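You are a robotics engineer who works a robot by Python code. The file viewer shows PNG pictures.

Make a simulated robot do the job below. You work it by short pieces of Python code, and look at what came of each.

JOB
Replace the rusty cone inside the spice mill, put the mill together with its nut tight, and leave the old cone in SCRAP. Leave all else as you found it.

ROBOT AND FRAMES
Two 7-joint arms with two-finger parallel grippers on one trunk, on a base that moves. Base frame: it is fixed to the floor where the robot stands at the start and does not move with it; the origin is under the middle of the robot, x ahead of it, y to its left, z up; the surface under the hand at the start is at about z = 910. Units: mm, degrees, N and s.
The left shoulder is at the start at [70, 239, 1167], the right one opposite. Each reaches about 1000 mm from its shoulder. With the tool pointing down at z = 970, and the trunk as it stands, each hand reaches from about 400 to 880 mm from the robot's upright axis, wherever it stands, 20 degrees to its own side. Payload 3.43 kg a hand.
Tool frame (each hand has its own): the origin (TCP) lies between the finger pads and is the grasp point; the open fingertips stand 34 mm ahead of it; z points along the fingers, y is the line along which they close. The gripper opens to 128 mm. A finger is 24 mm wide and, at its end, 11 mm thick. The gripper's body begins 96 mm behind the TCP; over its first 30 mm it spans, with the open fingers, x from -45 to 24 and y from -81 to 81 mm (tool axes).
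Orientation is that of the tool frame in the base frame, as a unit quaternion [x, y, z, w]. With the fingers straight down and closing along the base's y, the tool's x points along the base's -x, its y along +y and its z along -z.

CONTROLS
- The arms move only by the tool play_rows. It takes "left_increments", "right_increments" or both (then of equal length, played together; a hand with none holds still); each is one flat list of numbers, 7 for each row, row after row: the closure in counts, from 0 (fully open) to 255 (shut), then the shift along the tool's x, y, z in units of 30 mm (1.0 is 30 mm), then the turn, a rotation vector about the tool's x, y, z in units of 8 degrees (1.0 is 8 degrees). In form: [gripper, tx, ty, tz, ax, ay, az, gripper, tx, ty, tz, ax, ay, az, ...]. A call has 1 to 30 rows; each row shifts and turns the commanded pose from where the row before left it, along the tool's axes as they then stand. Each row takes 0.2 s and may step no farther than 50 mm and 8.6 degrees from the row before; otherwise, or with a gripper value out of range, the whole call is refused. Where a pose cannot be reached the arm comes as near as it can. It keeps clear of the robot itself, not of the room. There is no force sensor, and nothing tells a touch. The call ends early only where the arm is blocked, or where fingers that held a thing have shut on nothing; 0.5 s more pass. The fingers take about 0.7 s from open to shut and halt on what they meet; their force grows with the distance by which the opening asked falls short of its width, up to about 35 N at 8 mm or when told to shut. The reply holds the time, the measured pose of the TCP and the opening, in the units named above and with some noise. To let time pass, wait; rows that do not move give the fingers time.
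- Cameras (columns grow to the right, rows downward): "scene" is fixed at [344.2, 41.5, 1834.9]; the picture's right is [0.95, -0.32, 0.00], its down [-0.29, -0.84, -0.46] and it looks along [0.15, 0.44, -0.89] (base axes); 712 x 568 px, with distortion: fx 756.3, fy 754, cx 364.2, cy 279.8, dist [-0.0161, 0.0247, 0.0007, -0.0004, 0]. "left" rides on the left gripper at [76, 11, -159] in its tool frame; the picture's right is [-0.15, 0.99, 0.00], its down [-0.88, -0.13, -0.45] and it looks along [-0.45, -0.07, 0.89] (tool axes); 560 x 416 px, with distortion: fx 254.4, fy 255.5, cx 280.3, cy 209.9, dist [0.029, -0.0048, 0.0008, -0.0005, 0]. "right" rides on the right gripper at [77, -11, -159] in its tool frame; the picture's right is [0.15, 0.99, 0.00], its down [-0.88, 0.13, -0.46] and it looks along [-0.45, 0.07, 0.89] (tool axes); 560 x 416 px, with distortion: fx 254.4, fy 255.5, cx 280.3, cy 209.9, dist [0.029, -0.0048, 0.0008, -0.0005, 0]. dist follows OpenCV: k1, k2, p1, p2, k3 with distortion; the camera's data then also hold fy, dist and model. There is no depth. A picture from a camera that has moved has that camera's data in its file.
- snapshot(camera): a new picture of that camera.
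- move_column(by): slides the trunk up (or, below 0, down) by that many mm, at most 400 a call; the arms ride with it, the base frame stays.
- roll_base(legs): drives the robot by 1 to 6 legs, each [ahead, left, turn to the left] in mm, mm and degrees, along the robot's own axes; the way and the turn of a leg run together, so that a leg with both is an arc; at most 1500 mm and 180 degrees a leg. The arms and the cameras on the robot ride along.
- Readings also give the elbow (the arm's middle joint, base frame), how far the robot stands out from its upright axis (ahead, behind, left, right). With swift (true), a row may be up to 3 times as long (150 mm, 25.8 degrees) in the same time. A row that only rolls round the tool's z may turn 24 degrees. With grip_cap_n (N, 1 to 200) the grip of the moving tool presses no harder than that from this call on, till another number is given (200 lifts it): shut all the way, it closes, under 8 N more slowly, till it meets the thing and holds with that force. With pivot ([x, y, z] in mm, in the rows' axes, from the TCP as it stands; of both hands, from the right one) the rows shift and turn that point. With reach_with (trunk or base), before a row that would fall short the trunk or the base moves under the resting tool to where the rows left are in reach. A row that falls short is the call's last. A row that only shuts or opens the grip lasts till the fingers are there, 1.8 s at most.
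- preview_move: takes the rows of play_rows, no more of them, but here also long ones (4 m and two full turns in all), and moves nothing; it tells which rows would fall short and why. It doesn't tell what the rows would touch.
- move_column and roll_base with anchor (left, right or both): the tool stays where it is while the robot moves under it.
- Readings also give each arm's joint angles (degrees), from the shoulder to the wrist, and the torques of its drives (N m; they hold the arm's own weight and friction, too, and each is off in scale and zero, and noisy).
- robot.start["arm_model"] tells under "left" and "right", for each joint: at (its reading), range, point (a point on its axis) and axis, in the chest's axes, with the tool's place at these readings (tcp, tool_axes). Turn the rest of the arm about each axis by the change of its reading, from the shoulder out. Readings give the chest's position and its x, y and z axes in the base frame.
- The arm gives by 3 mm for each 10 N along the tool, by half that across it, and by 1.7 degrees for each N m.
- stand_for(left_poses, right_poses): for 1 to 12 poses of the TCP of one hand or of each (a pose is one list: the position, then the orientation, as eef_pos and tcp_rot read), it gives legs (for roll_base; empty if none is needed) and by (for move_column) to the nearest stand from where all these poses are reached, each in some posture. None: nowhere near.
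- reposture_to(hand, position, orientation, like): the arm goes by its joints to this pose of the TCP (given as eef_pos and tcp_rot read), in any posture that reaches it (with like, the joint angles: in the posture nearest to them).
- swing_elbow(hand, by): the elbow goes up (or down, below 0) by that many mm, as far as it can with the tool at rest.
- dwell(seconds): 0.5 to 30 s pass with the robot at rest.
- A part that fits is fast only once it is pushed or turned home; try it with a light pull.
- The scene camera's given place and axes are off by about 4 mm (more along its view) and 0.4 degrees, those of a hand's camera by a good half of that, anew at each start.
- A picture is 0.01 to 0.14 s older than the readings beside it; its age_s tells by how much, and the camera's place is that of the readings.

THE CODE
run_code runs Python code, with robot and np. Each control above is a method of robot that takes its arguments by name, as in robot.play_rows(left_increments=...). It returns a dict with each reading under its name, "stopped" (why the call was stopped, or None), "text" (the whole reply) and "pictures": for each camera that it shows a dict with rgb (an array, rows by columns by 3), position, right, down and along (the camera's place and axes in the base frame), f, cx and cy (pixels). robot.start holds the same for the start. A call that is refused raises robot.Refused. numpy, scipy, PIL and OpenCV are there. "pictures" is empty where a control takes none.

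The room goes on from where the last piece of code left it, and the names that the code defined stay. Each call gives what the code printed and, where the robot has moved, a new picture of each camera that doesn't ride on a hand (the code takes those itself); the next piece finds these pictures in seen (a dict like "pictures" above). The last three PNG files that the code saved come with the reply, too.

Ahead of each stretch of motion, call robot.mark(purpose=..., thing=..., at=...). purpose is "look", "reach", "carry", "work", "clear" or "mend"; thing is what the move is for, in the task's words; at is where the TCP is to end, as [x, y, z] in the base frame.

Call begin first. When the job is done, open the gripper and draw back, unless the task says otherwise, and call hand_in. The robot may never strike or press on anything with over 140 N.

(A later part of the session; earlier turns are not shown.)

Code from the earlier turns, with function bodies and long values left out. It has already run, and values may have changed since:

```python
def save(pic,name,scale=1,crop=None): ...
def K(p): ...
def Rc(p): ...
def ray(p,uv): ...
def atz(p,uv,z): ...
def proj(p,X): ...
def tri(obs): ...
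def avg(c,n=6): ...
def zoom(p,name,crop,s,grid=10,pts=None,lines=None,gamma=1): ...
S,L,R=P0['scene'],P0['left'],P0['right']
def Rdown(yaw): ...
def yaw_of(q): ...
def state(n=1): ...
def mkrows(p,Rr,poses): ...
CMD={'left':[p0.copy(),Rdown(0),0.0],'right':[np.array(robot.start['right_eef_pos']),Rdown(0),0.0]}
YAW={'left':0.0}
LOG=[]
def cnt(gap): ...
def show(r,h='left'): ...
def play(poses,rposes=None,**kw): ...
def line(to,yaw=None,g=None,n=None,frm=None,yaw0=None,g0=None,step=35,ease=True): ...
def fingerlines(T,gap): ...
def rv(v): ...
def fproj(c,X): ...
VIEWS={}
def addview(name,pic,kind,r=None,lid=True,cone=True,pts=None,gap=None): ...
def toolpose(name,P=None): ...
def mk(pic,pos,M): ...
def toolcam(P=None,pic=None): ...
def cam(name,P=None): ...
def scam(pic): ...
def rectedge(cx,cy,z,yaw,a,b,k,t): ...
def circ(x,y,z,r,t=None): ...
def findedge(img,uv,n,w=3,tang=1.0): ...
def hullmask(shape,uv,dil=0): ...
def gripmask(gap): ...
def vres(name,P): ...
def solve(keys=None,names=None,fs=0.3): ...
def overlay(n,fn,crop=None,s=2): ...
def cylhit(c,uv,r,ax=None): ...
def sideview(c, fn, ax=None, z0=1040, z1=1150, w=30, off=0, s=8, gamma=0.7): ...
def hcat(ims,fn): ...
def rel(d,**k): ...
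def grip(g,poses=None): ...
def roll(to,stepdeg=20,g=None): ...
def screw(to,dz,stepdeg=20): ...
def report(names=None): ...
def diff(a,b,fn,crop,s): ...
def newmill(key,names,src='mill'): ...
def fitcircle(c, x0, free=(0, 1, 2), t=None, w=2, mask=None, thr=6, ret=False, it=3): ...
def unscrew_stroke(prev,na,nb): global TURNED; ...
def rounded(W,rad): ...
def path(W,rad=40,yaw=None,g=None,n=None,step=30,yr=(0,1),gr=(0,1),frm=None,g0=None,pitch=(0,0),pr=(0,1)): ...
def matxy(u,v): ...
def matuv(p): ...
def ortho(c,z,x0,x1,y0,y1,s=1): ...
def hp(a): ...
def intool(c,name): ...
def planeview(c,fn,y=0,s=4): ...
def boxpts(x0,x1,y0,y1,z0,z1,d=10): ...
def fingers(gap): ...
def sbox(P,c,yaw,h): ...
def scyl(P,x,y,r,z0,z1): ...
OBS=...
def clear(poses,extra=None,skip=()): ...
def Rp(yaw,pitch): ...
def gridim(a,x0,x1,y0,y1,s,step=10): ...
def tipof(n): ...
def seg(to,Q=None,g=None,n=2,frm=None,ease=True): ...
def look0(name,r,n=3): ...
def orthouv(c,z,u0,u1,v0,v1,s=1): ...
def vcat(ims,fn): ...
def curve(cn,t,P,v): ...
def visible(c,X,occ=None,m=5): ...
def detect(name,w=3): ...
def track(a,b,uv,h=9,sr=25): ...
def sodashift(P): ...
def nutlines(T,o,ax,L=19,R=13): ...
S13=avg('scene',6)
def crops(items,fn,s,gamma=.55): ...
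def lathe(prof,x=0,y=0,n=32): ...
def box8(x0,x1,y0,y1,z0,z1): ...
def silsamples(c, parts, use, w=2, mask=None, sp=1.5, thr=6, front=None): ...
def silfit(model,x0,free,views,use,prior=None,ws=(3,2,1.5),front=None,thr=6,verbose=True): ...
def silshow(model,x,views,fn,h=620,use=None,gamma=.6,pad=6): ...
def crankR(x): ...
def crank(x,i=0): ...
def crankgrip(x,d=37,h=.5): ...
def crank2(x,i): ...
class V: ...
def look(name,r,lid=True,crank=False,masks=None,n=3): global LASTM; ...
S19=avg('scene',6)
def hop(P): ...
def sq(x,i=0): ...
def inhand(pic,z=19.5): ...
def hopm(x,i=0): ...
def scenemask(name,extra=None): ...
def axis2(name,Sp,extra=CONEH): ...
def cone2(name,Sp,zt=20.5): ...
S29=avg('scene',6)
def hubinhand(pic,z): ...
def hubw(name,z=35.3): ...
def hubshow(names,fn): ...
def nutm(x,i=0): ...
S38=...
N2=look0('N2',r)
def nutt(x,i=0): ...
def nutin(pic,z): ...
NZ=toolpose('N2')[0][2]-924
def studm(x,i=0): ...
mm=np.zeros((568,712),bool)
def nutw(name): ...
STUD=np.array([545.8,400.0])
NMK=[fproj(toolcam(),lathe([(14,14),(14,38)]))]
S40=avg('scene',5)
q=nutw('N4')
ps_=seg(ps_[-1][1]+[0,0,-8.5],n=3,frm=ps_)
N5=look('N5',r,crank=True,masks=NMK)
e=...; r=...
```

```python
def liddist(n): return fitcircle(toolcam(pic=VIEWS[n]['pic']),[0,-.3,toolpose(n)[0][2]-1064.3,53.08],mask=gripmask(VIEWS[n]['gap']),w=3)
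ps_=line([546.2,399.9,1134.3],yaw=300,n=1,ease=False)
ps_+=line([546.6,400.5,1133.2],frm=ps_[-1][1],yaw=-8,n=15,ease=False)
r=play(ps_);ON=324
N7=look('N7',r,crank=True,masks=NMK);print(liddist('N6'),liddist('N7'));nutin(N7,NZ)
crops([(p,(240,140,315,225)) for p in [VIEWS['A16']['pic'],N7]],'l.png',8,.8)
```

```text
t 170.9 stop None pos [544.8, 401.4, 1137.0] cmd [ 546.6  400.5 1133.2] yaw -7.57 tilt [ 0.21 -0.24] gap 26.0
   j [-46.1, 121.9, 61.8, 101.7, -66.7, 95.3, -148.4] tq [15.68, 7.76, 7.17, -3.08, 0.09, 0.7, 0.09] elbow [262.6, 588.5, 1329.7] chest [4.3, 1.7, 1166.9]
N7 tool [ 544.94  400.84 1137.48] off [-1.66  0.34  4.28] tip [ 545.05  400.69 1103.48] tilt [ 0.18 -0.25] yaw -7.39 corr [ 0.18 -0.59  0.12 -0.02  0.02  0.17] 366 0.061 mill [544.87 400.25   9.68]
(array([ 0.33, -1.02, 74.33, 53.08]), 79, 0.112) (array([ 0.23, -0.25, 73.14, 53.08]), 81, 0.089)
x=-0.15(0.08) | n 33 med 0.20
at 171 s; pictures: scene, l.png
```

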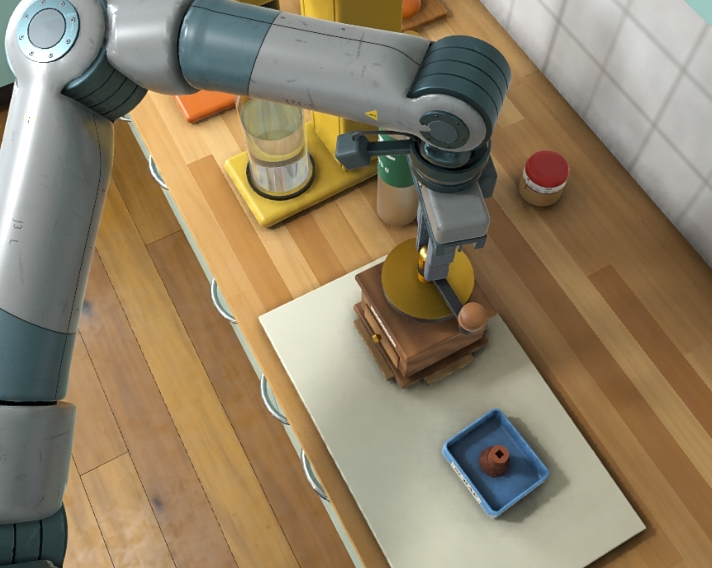

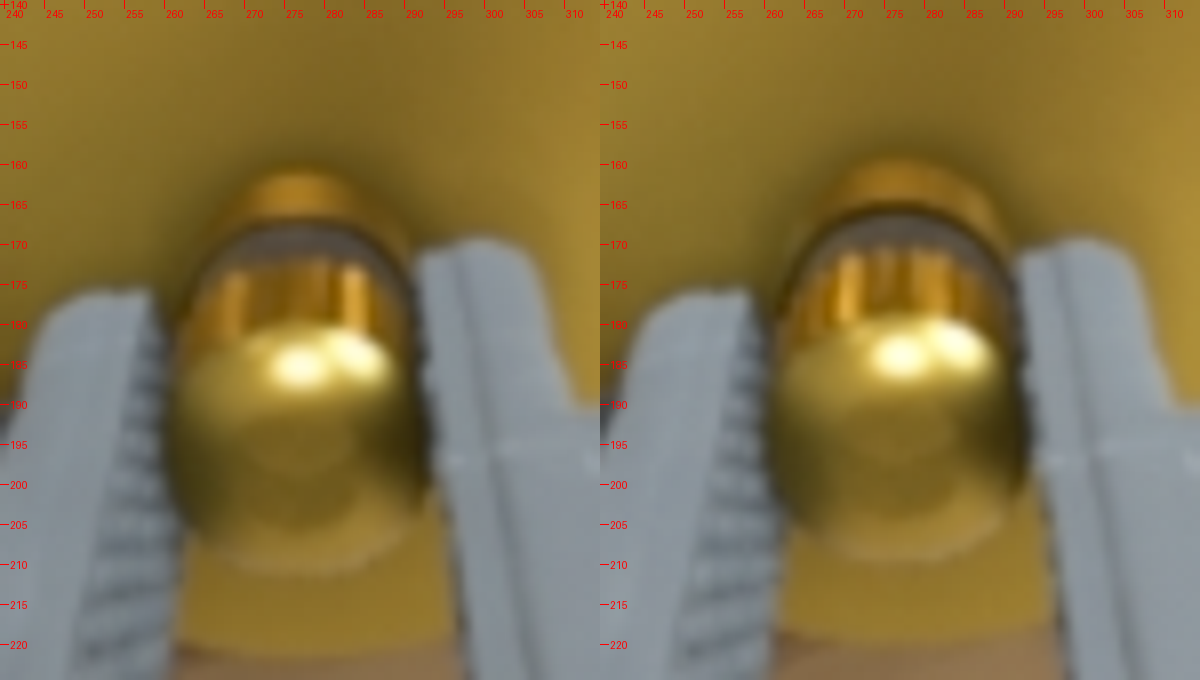

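```python
ZN=toolpose('N7')[0][2]
def rewind(name):
    ps_=line([546.4,400.5,ZN-2.4],n=1)
    ps_=grip(cnt(40),ps_)
    ps_+=line(ps_[-1][1],frm=ps_[-1][1],yaw=312,n=14,ease=False,g=cnt(40),g0=cnt(40))
    ps_=grip(255,ps_)
    r=play(ps_,grip_cap_n=200);look(name,r,crank=True,masks=NMK);print(liddist(name));return r
def turnon(name,to,prev,stepdeg=21.5):
    global ZN,ON
    d=YAW['left']-to;dz=d/360*1.25
    r=play(line([546.6,400.5,toolpose(prev)[0][2]-dz-3.0],yaw=to,n=int(np.ceil(d/stepdeg)),ease=False));ON+=d;ZN-=dz
    look(name,r,crank=True,masks=NMK);print(liddist(name),'ON',ON,'lag %.2f'%((yaw_of(r['left_tcp_rot'])-to+180)%360-180));return r
def knobpos():
    P=avg('scene',3);q,s=track(S,P,(472,311),h=16,sr=12);print('knob shift',q-[472,311],s);return P
rewind('N8');r=turnon('N9',-8,'N8');knobpos()
if not r['stopped']:
    rewind('N10');r=turnon('N11',-8,'N10');knobpos()
crops([(VIEWS[n]['pic'],(240,140,315,225)) for n in ['A4','N9','N11']],'l.png',6,.8)
```

```text
t 175.5 stop None pos [543.5, 399.7, 1137.0] cmd [ 546.4   400.5  1135.08] yaw -47.75 tilt [ 0.22 -0.35] gap 25.6
   j [-21.2, 145.6, 11.3, 102.1, -40.0, 65.5, 149.8] tq [16.77, 9.58, 5.99, -6.93, 0.27, 0.27, 0.05] elbow [229.9, 475.2, 1488.7] chest [4.4, 2.2, 1167.4]
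N8 tool [ 544.62  401.26 1136.08] off [-1.78  0.76  1.  ] tip [ 544.78  401.11 1102.08] tilt [ 0.26 -0.26] yaw -47.76 corr [ 0.82  1.05 -0.76  0.05 -0.02  0.07] 350 0.073 mill [544.66 399.84   9.79]
(array([-0.71, -1.09, 72.27, 53.08]), 78, 0.107)
t 179.2 stop None pos [544.0, 400.1, 1135.1] cmd [ 546.6   400.5  1131.97] yaw -7.91 tilt [0.24 0.1 ] gap 25.6
   j [-46.2, 122.1, 61.8, 102.1, -66.9, 95.3, -148.3] tq [16.07, 9.69, 8.81, -2.25, 1.01, -0.39, 0.06] elbow [264.3, 587.5, 1331.3] chest [3.7, 2.2, 1165.8]
N9 tool [ 544.29  400.09 1135.3 ] off [-2.31 -0.41  3.33] tip [ 544.34  400.12 1101.3 ] tilt [0.09 0.05] yaw -7.66 corr [-0.29  0.01  0.27 -0.03  0.02  0.3 ] 364 0.058 mill [544.71 399.67   9.65]
(array([-0.4 , -0.44, 70.77, 53.08]), 80, 0.095) ON 644 lag 0.09
knob shift [0.25 5.25] 0.87
t 183.4 stop None pos [543.3, 399.9, 1136.5] cmd [ 546.4   400.5  1133.97] yaw -47.65 tilt [ 0.36 -0.03] gap 25.9
   j [-20.9, 145.7, 11.3, 102.3, -40.1, 65.5, 150.3] tq [16.57, 9.39, 5.98, -5.36, 0.75, 0.5, 0.16] elbow [226.5, 478.3, 1487.5] chest [4.2, 1.8, 1165.8]
N10 tool [ 544.22  401.1  1135.77] off [-2.18  0.6   1.8 ] tip [ 544.39  401.04 1101.77] tilt [ 0.29 -0.09] yaw -47.52 corr [-0.02  0.37 -0.73 -0.07  0.08  0.14] 352 0.076 mill [544.9  399.18   9.74]
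(array([-1.67, -1.18, 71.77, 53.08]), 79, 0.095)
t 187.1 stop None pos [543.1, 399.9, 1135.4] cmd [ 546.6   400.5  1131.66] yaw -7.57 tilt [ 0.11 -0.12] gap 25.9
   j [-46.6, 121.9, 62.0, 102.0, -66.9, 95.3, -148.1] tq [15.29, 8.78, 7.77, -3.55, 0.16, -0.35, 0.09] elbow [261.2, 587.4, 1329.8] chest [3.2, 2.2, 1168.0]
N11 tool [ 543.56  399.92 1134.98] off [-3.04 -0.58  3.32] tip [ 543.57  399.81 1100.98] tilt [ 0.02 -0.18] yaw -7.37 corr [0.27 0.73 0.   0.02 0.02 0.23] 371 0.058 mill [544.87 399.23   9.55]
(array([-1.36, -0.25, 70.35, 53.08]), 81, 0.111) ON 964 lag 0.43
knob shift [-0.25  3.75] 0.91
at 187 s; pictures: scene, l.png
```

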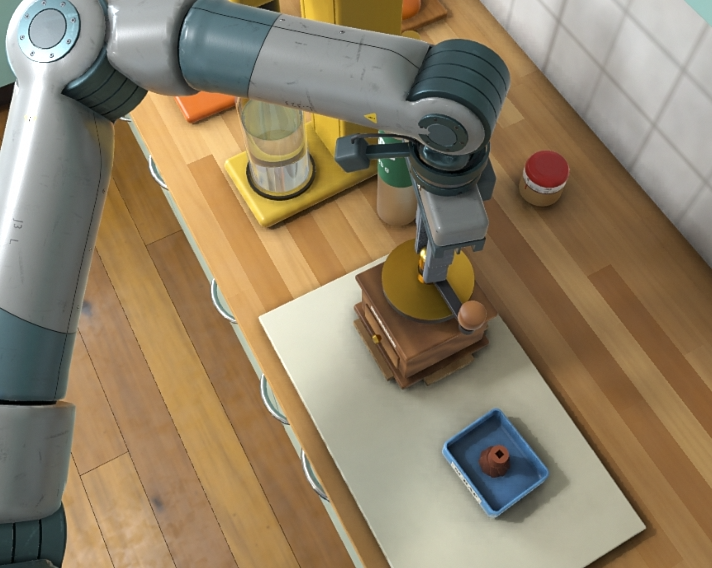

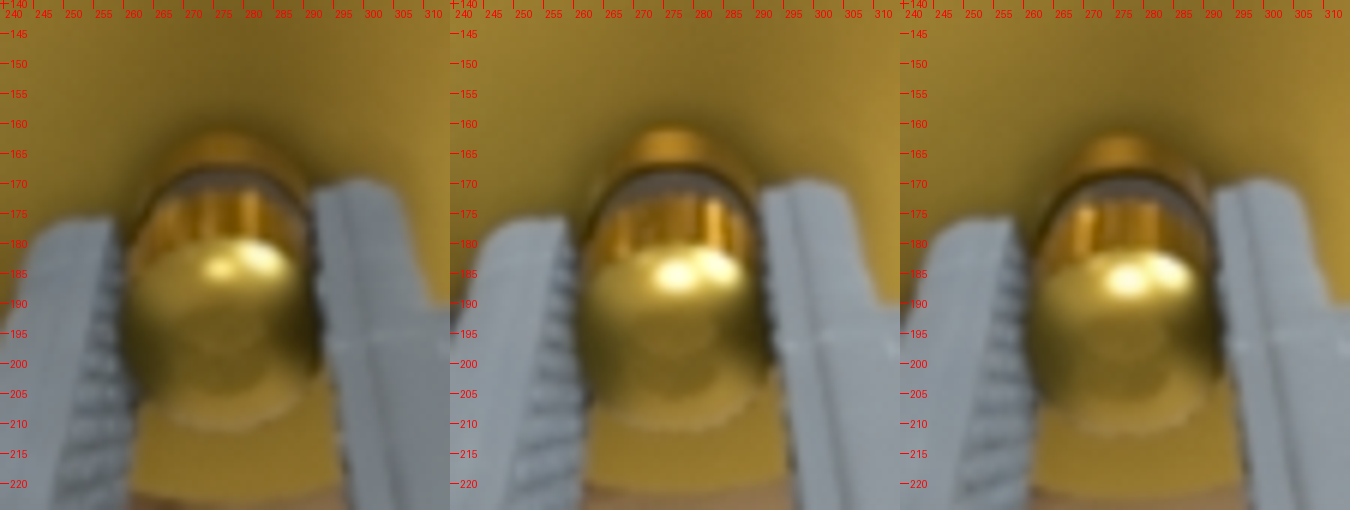

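```python
def rewind(name):
    ps_=line([546.4,400.3,ZN-2.0],n=1)
    ps_=grip(cnt(40),ps_)
    ps_+=line([547.9,399.3,ZN-1.6],frm=ps_[-1][1],yaw=312,n=14,ease=False,g=cnt(40),g0=cnt(40))
    ps_=grip(255,ps_)
    r=play(ps_,grip_cap_n=200);look(name,r,crank=True,masks=NMK);print(liddist(name));return r
rewind('N12');r=turnon('N13',-8,'N12');knobpos()
crops([(VIEWS[n]['pic'],(240,140,315,225)) for n in ['A4','N12','N13']],'l.png',6,.8)
```

```text
t 191.3 stop None pos [546.2, 398.8, 1133.9] cmd [ 547.9   399.3  1133.66] yaw -47.75 tilt [ 0.22 -0.35] gap 25.8
   j [-21.4, 146.4, 10.7, 102.1, -39.1, 64.6, 149.4] tq [16.8, 9.04, 5.81, -7.02, 0.28, 0.14, 0.1] elbow [234.0, 471.1, 1490.4] chest [4.9, 1.6, 1168.0]
N12 tool [ 546.51  398.88 1133.73] off [-1.39 -0.42  0.07] tip [ 546.66  398.68 1099.73] tilt [ 0.26 -0.34] yaw -47.60 corr [ 0.36 -0.19 -0.19 -0.05 -0.02  0.09] 347 0.073 mill [545.11 399.05   9.67]
(array([ 1.49, -1.04, 70.  , 53.08]), 80, 0.1)
t 195.0 stop None pos [546.3, 399.4, 1132.7] cmd [ 546.6   400.5  1129.62] yaw -7.80 tilt [ 0.46 -0.03] gap 25.6
   j [-45.9, 121.8, 61.2, 102.4, -67.1, 94.5, -148.3] tq [13.31, 7.21, 5.27, -1.42, 0.94, 1.74, 0.09] elbow [258.8, 590.3, 1329.4] chest [5.9, -0.8, 1165.9]
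N13 tool [ 545.68  399.35 1133.35] off [-0.92 -1.15  3.73] tip [ 545.97  399.35 1099.35] tilt [ 0.48 -0.01] yaw -7.57 corr [-0.62  0.13 -0.39 -0.04  0.02  0.25] 366 0.062 mill [544.47 399.19   9.61]
(array([ 1.83, -0.39, 68.53, 53.08]), 82, 0.088) ON 1284 lag 0.20
knob shift [-2.    2.25] 0.93
at 195 s; pictures: scene, l.png
```

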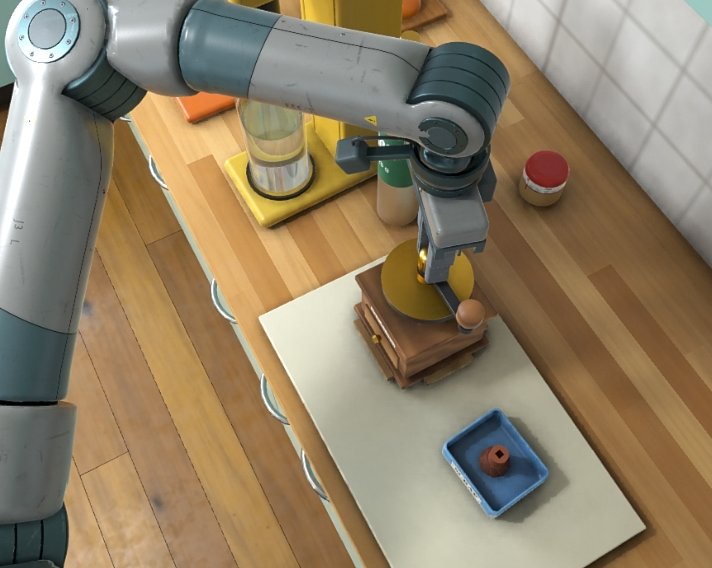

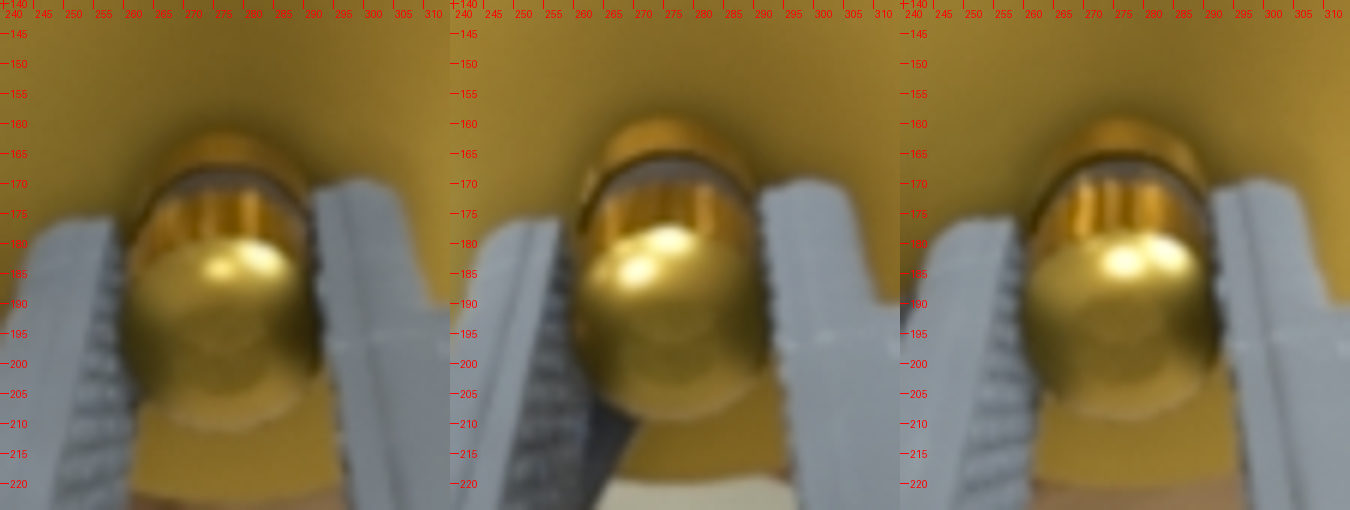

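```python
def rewind(name):
    ps_=line([546.4,400.3,ZN-2.0],n=1)
    ps_=grip(cnt(40),ps_)
    ps_+=line([546.8,399.8,ZN-1.8],frm=ps_[-1][1],yaw=312,n=14,ease=False,g=cnt(40),g0=cnt(40))
    ps_=grip(255,ps_)
    r=play(ps_,grip_cap_n=200);look(name,r,crank=True,masks=NMK);print(liddist(name));return r
rewind('N14')
def tstep(to,stepdeg):
    global ON
    d=YAW['left']-to
    r=play(line([546.2,399.9,toolpose('N14')[0][2]-2.8],yaw=to,n=int(np.ceil(d/stepdeg)),ease=False));ON+=d
    lag=(yaw_of(r['left_tcp_rot'])-to+180)%360-180;tq=r['left_joint torques'][6];print('ON',ON,'lag %.2f'%lag,'tq7',tq);knobpos();return r,lag,tq
TP=[]
r,lag,tq=tstep(190,20);TP.append(avg('left',2))
while tq>-0.15 and lag<1.0 and YAW['left']>40 and not r['stopped']:
    r,lag,tq=tstep(YAW['left']-36,12);TP.append(avg('left',2))
N15=look('N15',r,crank=True,masks=NMK);print(liddist('N15'))
crops([(p,(240,140,315,225)) for p in TP[-3:]],'l.png',6,.8)
```

```text
t 199.2 stop None pos [544.2, 399.5, 1132.0] cmd [ 546.8   399.8  1132.34] yaw -47.54 tilt [ 0.33 -0.39] gap 25.6
   j [-21.0, 146.3, 10.2, 102.6, -39.2, 64.4, 149.6] tq [16.92, 8.83, 5.31, -5.55, 0.49, 0.59, 0.18] elbow [229.0, 470.4, 1490.8] chest [4.8, 1.9, 1165.3]
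N14 tool [ 544.2   400.8  1132.02] off [-2.6   1.   -0.33] tip [ 544.35  400.65 1098.02] tilt [ 0.25 -0.26] yaw -47.42 corr [-0.1   0.85  0.1   0.04  0.04  0.11] 347 0.072 mill [544.68 399.     9.67]
(array([-1.34, -1.01, 68.04, 53.08]), 80, 0.111)
t 201.3 stop None pos [544.7, 399.0, 1131.8] cmd [ 546.2   399.9  1129.22] yaw -168.86 tilt [0.33 0.15] gap 25.6
   j [-33.2, 127.9, 40.7, 102.6, -60.0, 84.0, 45.6] tq [13.16, 9.99, 6.63, -1.84, 1.37, 0.56, 0.07] elbow [243.7, 561.5, 1388.2] chest [4.4, 2.1, 1165.6]
ON 1406 lag 1.14 tq7 0.07
knob shift [-2.5  2. ] 0.94
N15 tool [ 545.93  398.86 1131.99] off [-0.27 -1.04  2.77] tip [ 546.14  398.95 1097.99] tilt [0.36 0.15] yaw -168.71 corr [ 1.04  0.24 -0.23  0.02 -0.02  0.17] 397 0.079 mill [543.5  398.66   9.65]
(array([-2.96, -0.2 , 67.76, 53.08]), 70, 0.081)
at 201 s; pictures: scene, l.png
```

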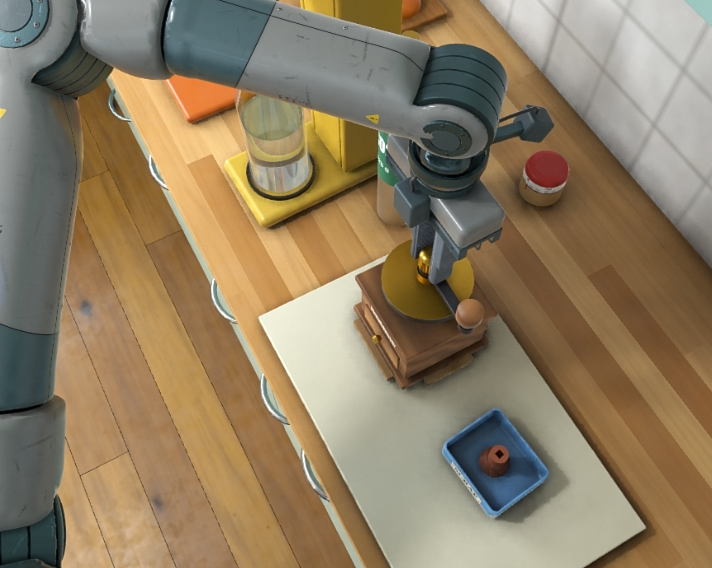

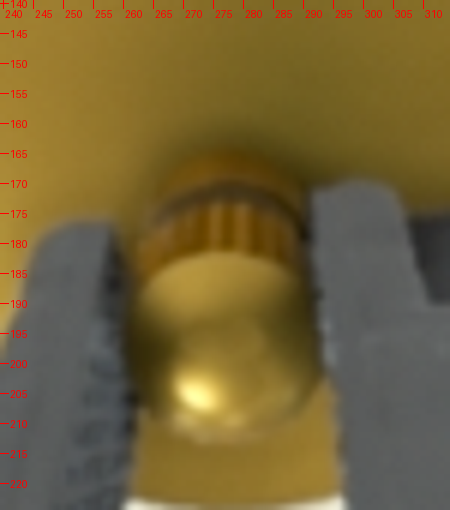

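```python
a=nutin(VIEWS['N14']['pic'],35);b=nutin(N15,35);EX=b['x']
def tstep(to,stepdeg):
    global ON
    y0=YAW['left'];d=y0-to;n=int(np.ceil(d/stepdeg));ps_=[]
    for i in range(1,n+1):
        Q=Rdown(y0-d*i/n);ps_.append((255,np.array([545.9,399.9,1129.6])-Q.apply([EX,0,0]),Q))
    YAW['left']=to;r=play(ps_);ON+=d
    lag=(yaw_of(r['left_tcp_rot'])-to+180)%360-180;tq=r['left_joint torques'][6];print('ON',ON,'lag %.2f'%lag,'tq7',tq);knobpos();return r,lag,tq
r,lag,tq=tstep(150,10)
N16=look('N16',r,crank=True,masks=NMK);print(liddist('N16'));nutin(N16,35)
crops([(VIEWS[n]['pic'],(240,140,315,225)) for n in ['N14','N15','N16']],'l.png',6,.8)
```

```text
x=-1.90(0.09) | n 34 med 0.20
x=-1.67(0.09) | n 29 med 0.18
t 202.6 stop None pos [545.1, 399.0, 1133.4] cmd [ 547.34  399.07 1129.6 ] yaw 151.04 tilt [0.14 0.08] gap 25.6
   j [-36.6, 126.0, 46.3, 102.4, -62.1, 87.2, 7.2] tq [14.19, 10.17, 7.84, -1.82, 1.54, 0.29, -0.03] elbow [247.1, 571.7, 1369.6] chest [3.6, 0.9, 1165.8]
ON 1446 lag 1.04 tq7 -0.03
knob shift [-2.    1.75] 0.93
N16 tool [ 546.01  398.19 1131.56] off [-1.34 -0.88  1.96] tip [ 546.14  398.22 1097.56] tilt [0.23 0.06] yaw 151.27 corr [ 0.86 -1.02 -1.23 -0.   -0.09  0.23] 301 0.098 mill [543.83 399.17   9.76]
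(array([-2.75,  0.31, 67.4 , 53.08]), 69, 0.119)
x=-1.02(0.14) | n 26 med 0.59
at 203 s; pictures: scene, l.png
```

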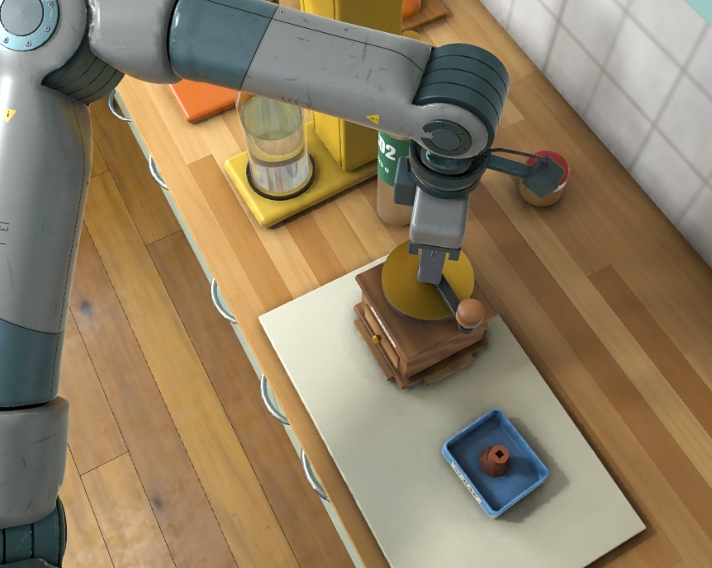

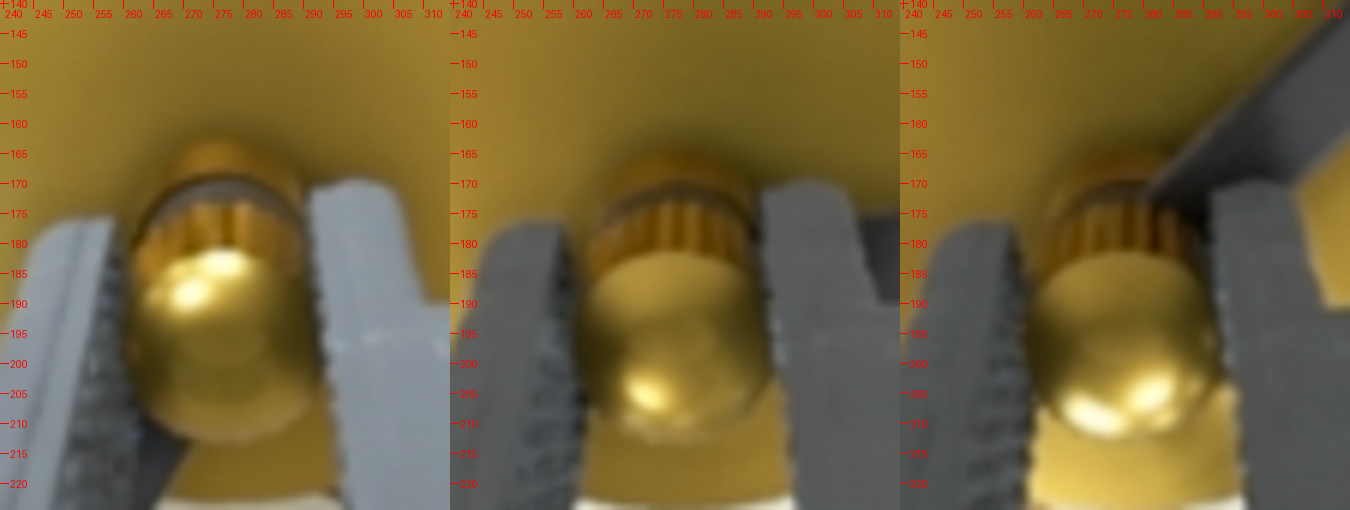

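```python
EX=-1.8;TP=[N16];TQ=[tq]
for k in range(4):
    r,lag,tq=tstep(YAW['left']-21,7);TP.append(avg('left',3));TQ.append(tq)
    if tq<-0.3 or r['stopped']: break
print(TQ)
N17=look('N17',r,crank=True,masks=NMK);print(liddist('N17'))
crops([(p,(250,155,305,220)) for p in TP[-4:]],'l.png',7,.7)
```

```text
t 203.8 stop None pos [545.0, 399.0, 1133.3] cmd [ 547.03  398.5  1129.6 ] yaw 130.56 tilt [ 0.21 -0.1 ] gap 25.6
   j [-37.9, 125.3, 48.3, 102.3, -62.7, 88.2, -12.9] tq [15.63, 10.39, 8.51, -3.62, 0.64, -0.05, -0.37] elbow [248.1, 576.1, 1364.7] chest [3.2, 0.6, 1165.7]
ON 1467 lag 1.56 tq7 -0.37
knob shift [-2.    1.75] 0.94
[-0.03, -0.37]
N17 tool [ 545.63  398.43 1131.49] off [-1.4  -0.07  1.89] tip [ 545.76  398.39 1097.49] tilt [ 0.21 -0.05] yaw 130.71 corr [-0.15 -0.54 -1.47  0.03  0.03  0.2 ] 275 0.113 mill [543.97 399.88   9.77]
(array([-2.52,  0.49, 67.03, 53.08]), 71, 0.097)
at 204 s; pictures: scene, l.png
```

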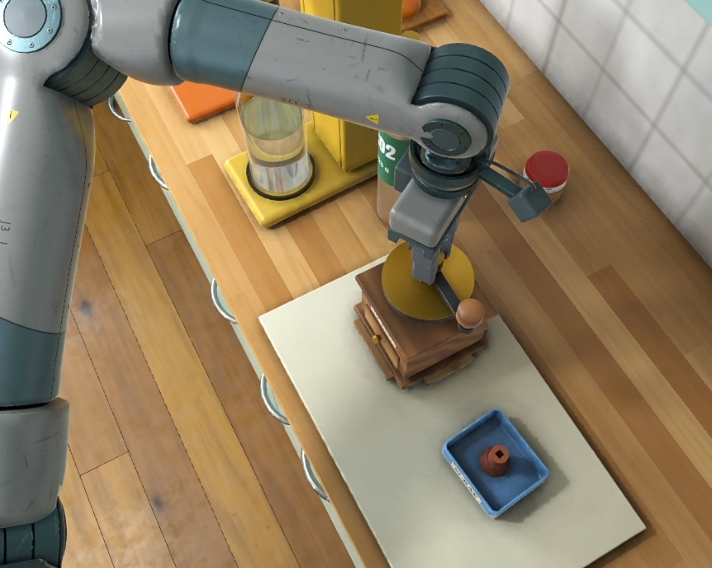

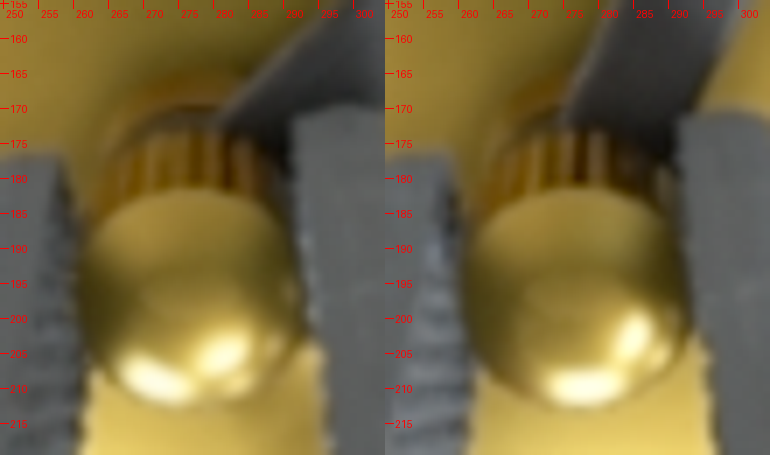

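```python
for k in range(4):
    r,lag,tq=tstep(YAW['left']-10,5);TP.append(avg('left',3));TQ.append(tq)
    if tq<-1.0 or tq>TQ[-2]-0.06 or r['stopped']: break
print(TQ)
N18=look('N18',r,crank=True,masks=NMK);print(liddist('N18'))
crops([(p,(250,155,305,220)) for p in TP[-4:]],'l.png',7,.7)
```

```text
t 204.9 stop None pos [544.0, 399.9, 1131.1] cmd [ 546.77  398.33 1129.6 ] yaw 120.51 tilt [ 0.36 -0.07] gap 25.6
   j [-39.3, 124.4, 50.7, 102.7, -63.8, 89.3, -22.1] tq [15.29, 10.84, 8.89, -2.38, 1.55, -0.02, -0.41] elbow [251.0, 580.4, 1360.6] chest [4.7, 2.4, 1166.7]
ON 1477 lag 1.51 tq7 -0.41
knob shift [-2.    1.75] 0.93
[-0.03, -0.37, -0.41]
N18 tool [ 544.97  399.24 1131.31] off [-1.8   0.91  1.71] tip [ 545.17  399.19 1097.31] tilt [ 0.33 -0.07] yaw 120.58 corr [ 0.07 -0.41 -0.39  0.01  0.05  0.06] 287 0.129 mill [544.13 400.14  10.3 ]
(array([-1.6 ,  0.65, 66.91, 53.08]), 68, 0.098)
at 205 s; pictures: scene, l.png
```

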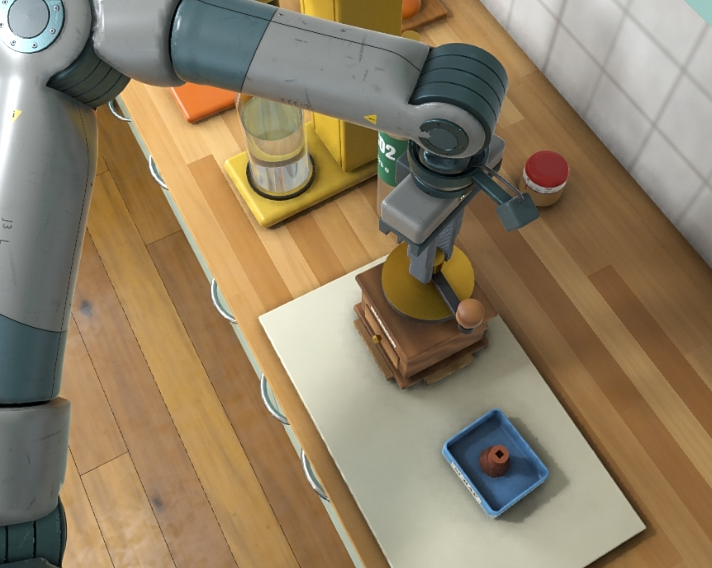

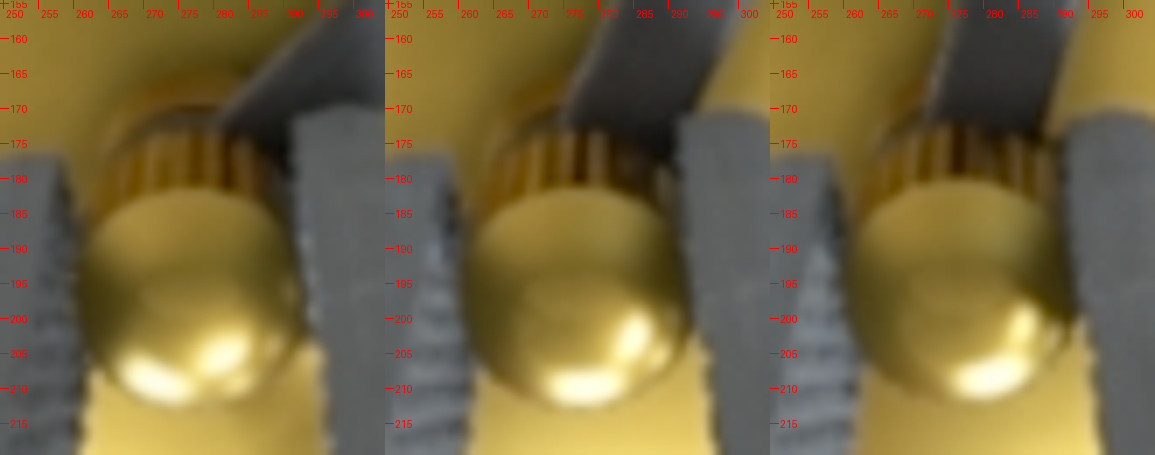

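```python
print(CMD['left'], YAW)
A0=avg('left',4)
zoom(A0,'l0.png',(150,80,410,300),4)
P0=avg('scene',4)
zoom(P0,'s0.png',(0,0,712,568),2)
```

```text
[array([ 546.77,  398.33, 1129.6 ]), Rotation.from_matrix(array([[ 0.48, -0.87,  0.  ],
                            [-0.87, -0.48,  0.  ],
                            [-0.  ,  0.  , -1.  ]])), 255] {'left': 119}
at 205 s; pictures: l0.png, s0.png
```

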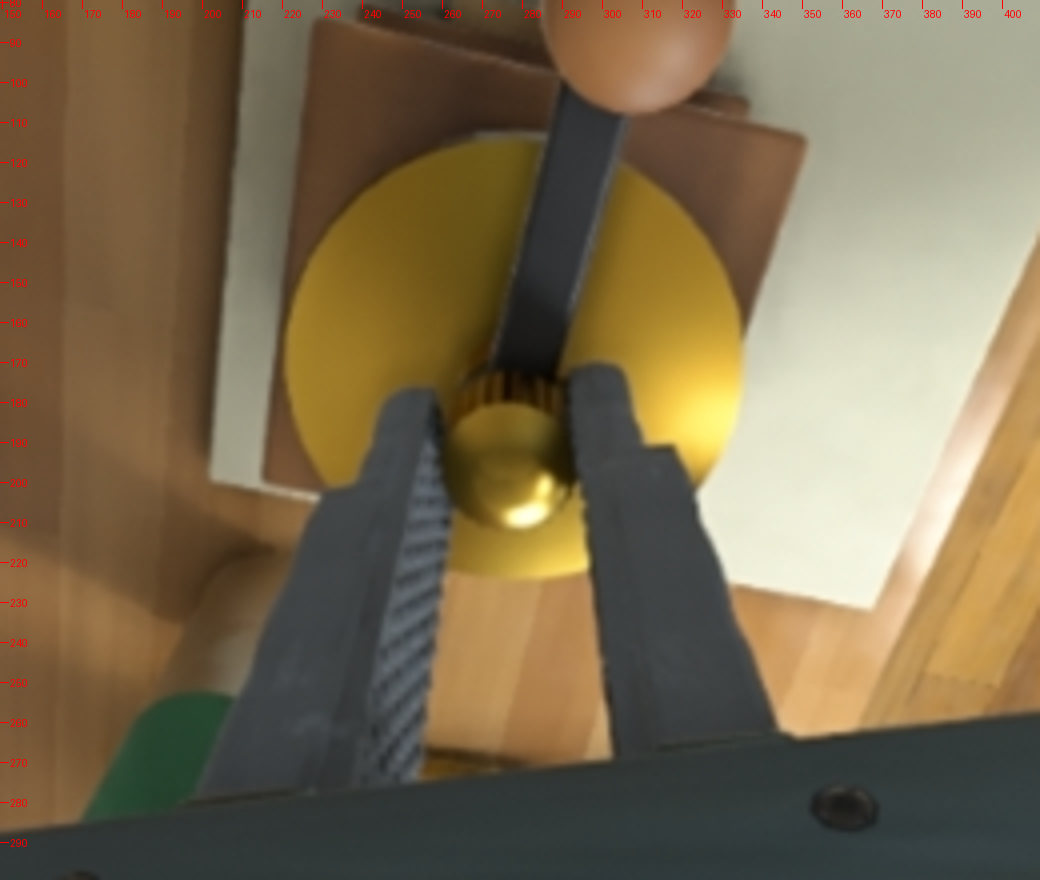

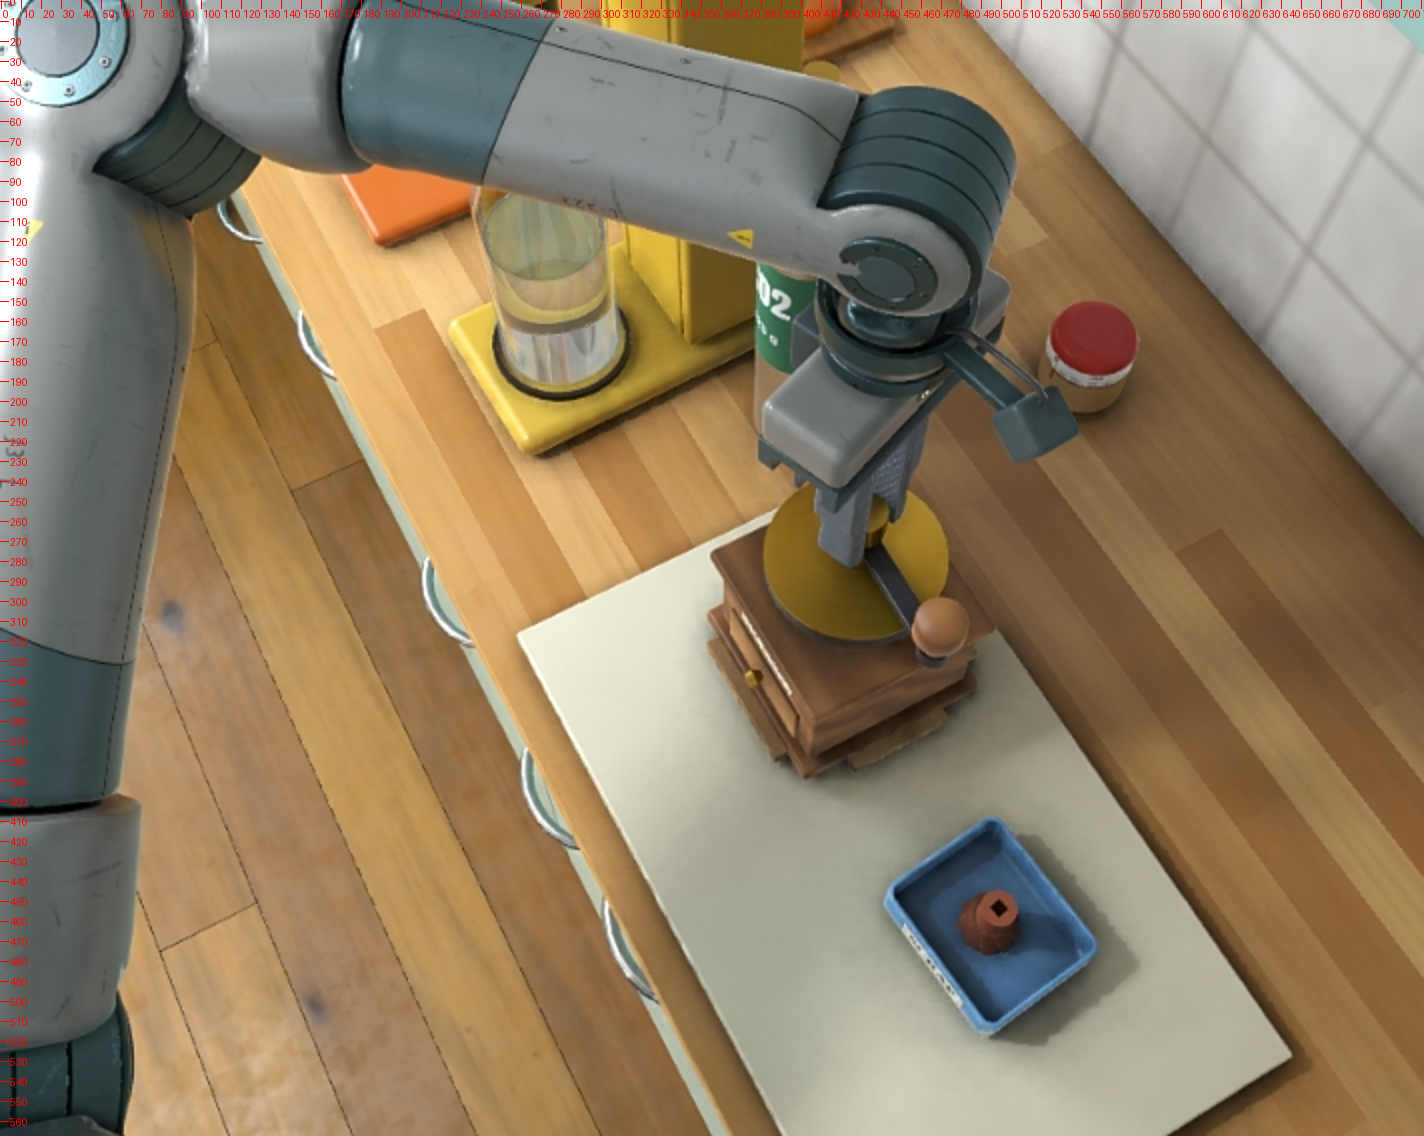

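```python
print(len(LOG))
for i,r in enumerate(LOG):
    try:
        if i<14 or i>len(LOG)-14:
            print(i, r.get('time'), np.round(r['left_eef_pos'],1), 'yaw %.1f'%yaw_of(r['left_tcp_rot']), [ (k,r[k]) for k in r if 'left' in k and ('open' in k or 'grip' in k)], 'tq7', r['left_joint torques'][6])
    except Exception as e:
        print(i,e,list(r.keys()));break
print(ON,EX)
```

```text
91
0 None [ 459.   400.6 1232.1] yaw 0.1 [] tq7 0.15
1 None [ 540.3  397.4 1190. ] yaw -0.0 [] tq7 0.17
2 None [ 546.4  398.7 1138.5] yaw -14.7 [] tq7 0.07
3 None [ 545.1  398.4 1130.7] yaw -14.7 [] tq7 0.11
4 None [ 546.6  399.8 1131.9] yaw 44.9 [] tq7 0.21
5 None [ 544.1  400.7 1130.4] yaw 179.9 [] tq7 0.17
6 None [ 546.3  398.  1131.4] yaw -42.1 [] tq7 0.16
7 None [ 546.3  398.1 1131.4] yaw -42.1 [] tq7 0.09
8 None [ 547.3  400.3 1129.9] yaw -9.9 [] tq7 0.09
9 None [ 547.4  398.2 1131.5] yaw -48.0 [] tq7 0.15
10 None [ 544.6  398.5 1132.2] yaw -47.9 [] tq7 0.07
11 None [ 545.4  399.9 1133.5] yaw -8.0 [] tq7 0.19
12 None [ 546.5  399.7 1133.7] yaw -44.3 [] tq7 0.17
13 None [ 546.7  401.5 1134. ] yaw -8.1 [] tq7 0.17
78 None [ 544.5  400.2 1138.5] yaw -44.5 [] tq7 0.37
79 None [ 544.8  401.4 1137. ] yaw -7.6 [] tq7 0.09
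80 None [ 543.5  399.7 1137. ] yaw -47.8 [] tq7 0.05
81 None [ 544.   400.1 1135.1] yaw -7.9 [] tq7 0.06
82 None [ 543.3  399.9 1136.5] yaw -47.6 [] tq7 0.16
83 None [ 543.1  399.9 1135.4] yaw -7.6 [] tq7 0.09
84 None [ 546.2  398.8 1133.9] yaw -47.8 [] tq7 0.1
85 None [ 546.3  399.4 1132.7] yaw -7.8 [] tq7 0.09
86 None [ 544.2  399.5 1132. ] yaw -47.5 [] tq7 0.18
87 None [ 544.7  399.  1131.8] yaw -168.9 [] tq7 0.07
88 None [ 545.1  399.  1133.4] yaw 151.0 [] tq7 -0.03
89 None [ 545.   399.  1133.3] yaw 130.6 [] tq7 -0.37
90 None [ 544.   399.9 1131.1] yaw 120.5 [] tq7 -0.41
1477 -1.8
at 205 s; pictures: none, as the robot has not moved
```

```python
robot.mark(purpose='work',thing='nut',at=[546,399,1130])
r,lag,tq=tstep(YAW['left']-12,4)
A1=avg('left',4)
crops([(A0,(235,140,325,225)),(A1,(235,140,325,225))],'n.png',8,0.7)
print(r['left_joint torques'], r['text'][:900])
```

```text
t 206.2 stop None pos [544.2, 399.2, 1132.3] cmd [ 546.43  398.18 1129.6 ] yaw 108.39 tilt [ 0.28 -0.2 ] gap 26.0
   j [-40.0, 124.2, 51.8, 102.7, -64.1, 89.7, -34.0] tq [15.52, 10.11, 8.47, -2.19, 1.3, 0.28, -0.18] elbow [254.3, 579.7, 1357.4] chest [4.8, 2.1, 1166.7]
ON 1489 lag 1.39 tq7 -0.18
knob shift [-2.25  1.75] 0.93
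[15.52, 10.11, 8.47, -2.19, 1.3, 0.28, -0.18] clock: 206.2
left_eef_pos: [544.2, 399.2, 1132.3]
left_tcp_rot: [0.811, -0.585, 0.003, 0.0]
left_finger_gap: 26.0
left_joint angles: [-40.0, 124.2, 51.8, 102.7, -64.1, 89.7, -34.0]
left_joint torques: [15.52, 10.11, 8.47, -2.19, 1.3, 0.28, -0.18]
left_elbow: [254.3, 579.7, 1357.4]
right_eef_pos: [442.3, -66.0, 1183.0]
right_tcp_rot: [0.001, 1.0, -0.001, -0.001]
right_finger_gap: 128.1
right_joint angles: [116.1, 25.9, -78.9, 113.9, -59.1, 99.8, -86.9]
right_joint torques: [20.59, -0.38, 7.79, -4.58, 0.11, -0.01, -0.1]
right_elbow: [426.6, -400.7, 1351.5]
left joints allow a turn about the tool's z of: [140.0, -220.0]
trunk travel left (down, up): [-647.0, 293.0]
robot x, y, heading: [1.9, 1.8, 0.1]
stands out: [613.0, 299.0, 667.0, 466.0]
chest position: [4.8, 2.1, 1166.7]
chest axes: [[1.0, -0.0001, -0.0041], [0.0001, 1.0, -0.0015], [0.0041, 0.0015, 1.0]]
at 206 s; pictures: scene, n.png
```

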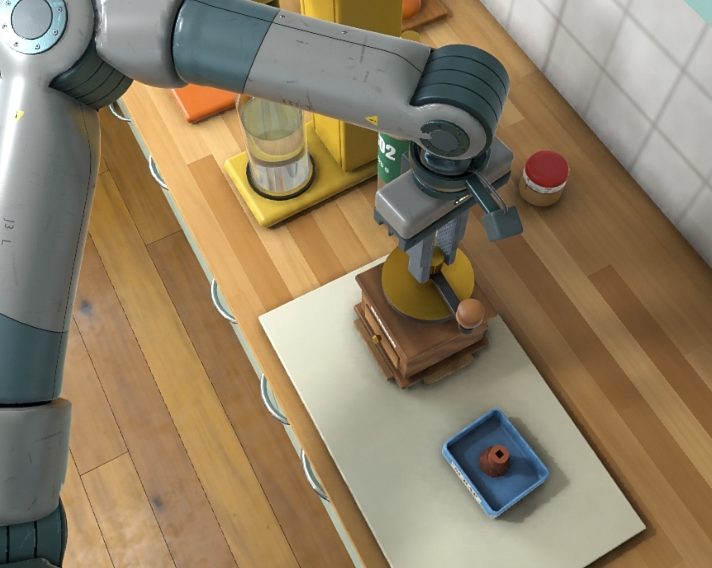

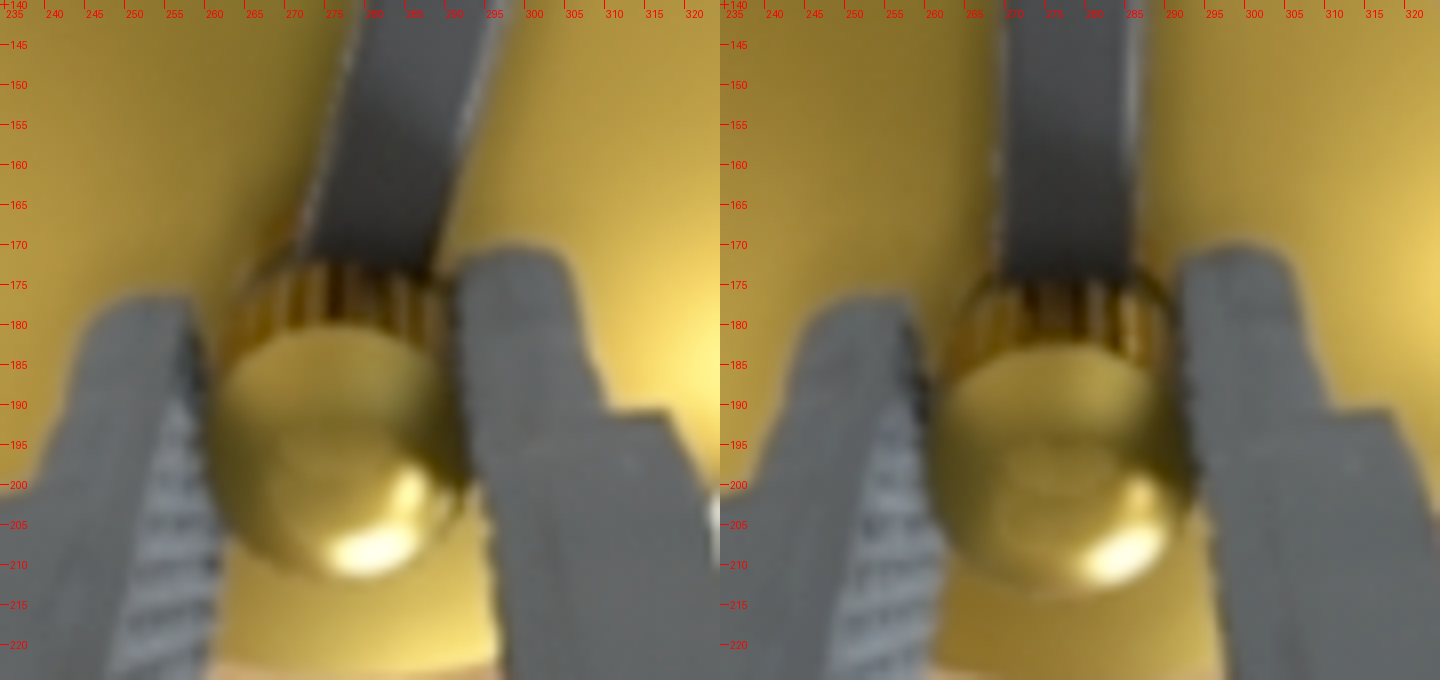

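```python
s=robot.snapshot(camera='left')
print([k for k in s.keys()])
T=[]
for i in range(8):
    s=robot.snapshot(camera='left')
    if 'left_joint torques' in s: T.append([s['left_joint torques'][6],yaw_of(s['left_tcp_rot']),*s['left_eef_pos'],s['left_finger_gap']])
print(np.array(T)); 
print(list(VIEWS.keys()))
```

```text
['stopped', 'text', 'taken', 'pictures']
[]
['S0', 'R0', 'L0', 'A1', 'A2', 'A3', 'A4', 'A5', 'A6', 'S1', 'A7', 'A8', 'A9', 'A10', 'A11', 'A12', 'A13', 'A14', 'A15', 'A16', 'A17', 'B1', 'B2', 'B3', 'B4', 'B5', 'B6', 'B7', 'B8', 'B9', 'B10', 'B11', 'C1', 'C2', 'C3', 'C4', 'C5', 'C6', 'C7', 'D1', 'D2', 'D3', 'D4', 'D5', 'D6', 'E1', 'E2', 'E3', 'E4', 'E5', 'E6', 'E7', 'F1', 'F2', 'F3', 'F4', 'F5', 'F6', 'F7', 'F8', 'F9', 'G1', 'G2', 'G3', 'G4', 'G5', 'G6', 'H1', 'H2', 'H3', 'H4', 'H5', 'H6', 'H7', 'H8', 'N1', 'N2', 'N3', 'N4', 'N5', 'N6', 'N7', 'N8', 'N9', 'N10', 'N11', 'N12', 'N13', 'N14', 'N15', 'N16', 'N17', 'N18']
at 206 s; pictures: none, as the robot has not moved
```

```python
END=[420,400,1240]
robot.mark(purpose='clear',thing='nut',at=END)
p0=CMD['left'][0].copy()
ps=grip(cnt(46))
y_keep=YAW['left']
ps+=path([[p0[0],p0[1],1225],END],rad=40,g0=cnt(46),g=0,gr=(0.3,0.9),step=24)
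clear(ps[3:])
for g,p,Q in ps: print(round(g),np.round(p,1))
pv=robot.preview_move(left_increments=mkrows(CMD['left'][0],CMD['left'][1],ps));print(pv['text'][:400])
```

```text
clear {'hopper': (84, 0), 'shaft': (43, 0), 'knob': (59, 0)}
163 [ 546.4  398.2 1129.6]
163 [ 546.4  398.2 1139.3]
163 [ 546.4  398.2 1158.5]
154 [ 546.4  398.2 1185.5]
124 [ 537.1  398.3 1215.4]
94 [ 507.3  398.7 1229.6]
64 [ 475.5  399.2 1233.4]
33 [ 448.7  399.6 1236.6]
3 [ 429.6  399.9 1238.9]
0 [ 420.  400. 1240.]
every row is in reach
at 206 s; pictures: scene
```

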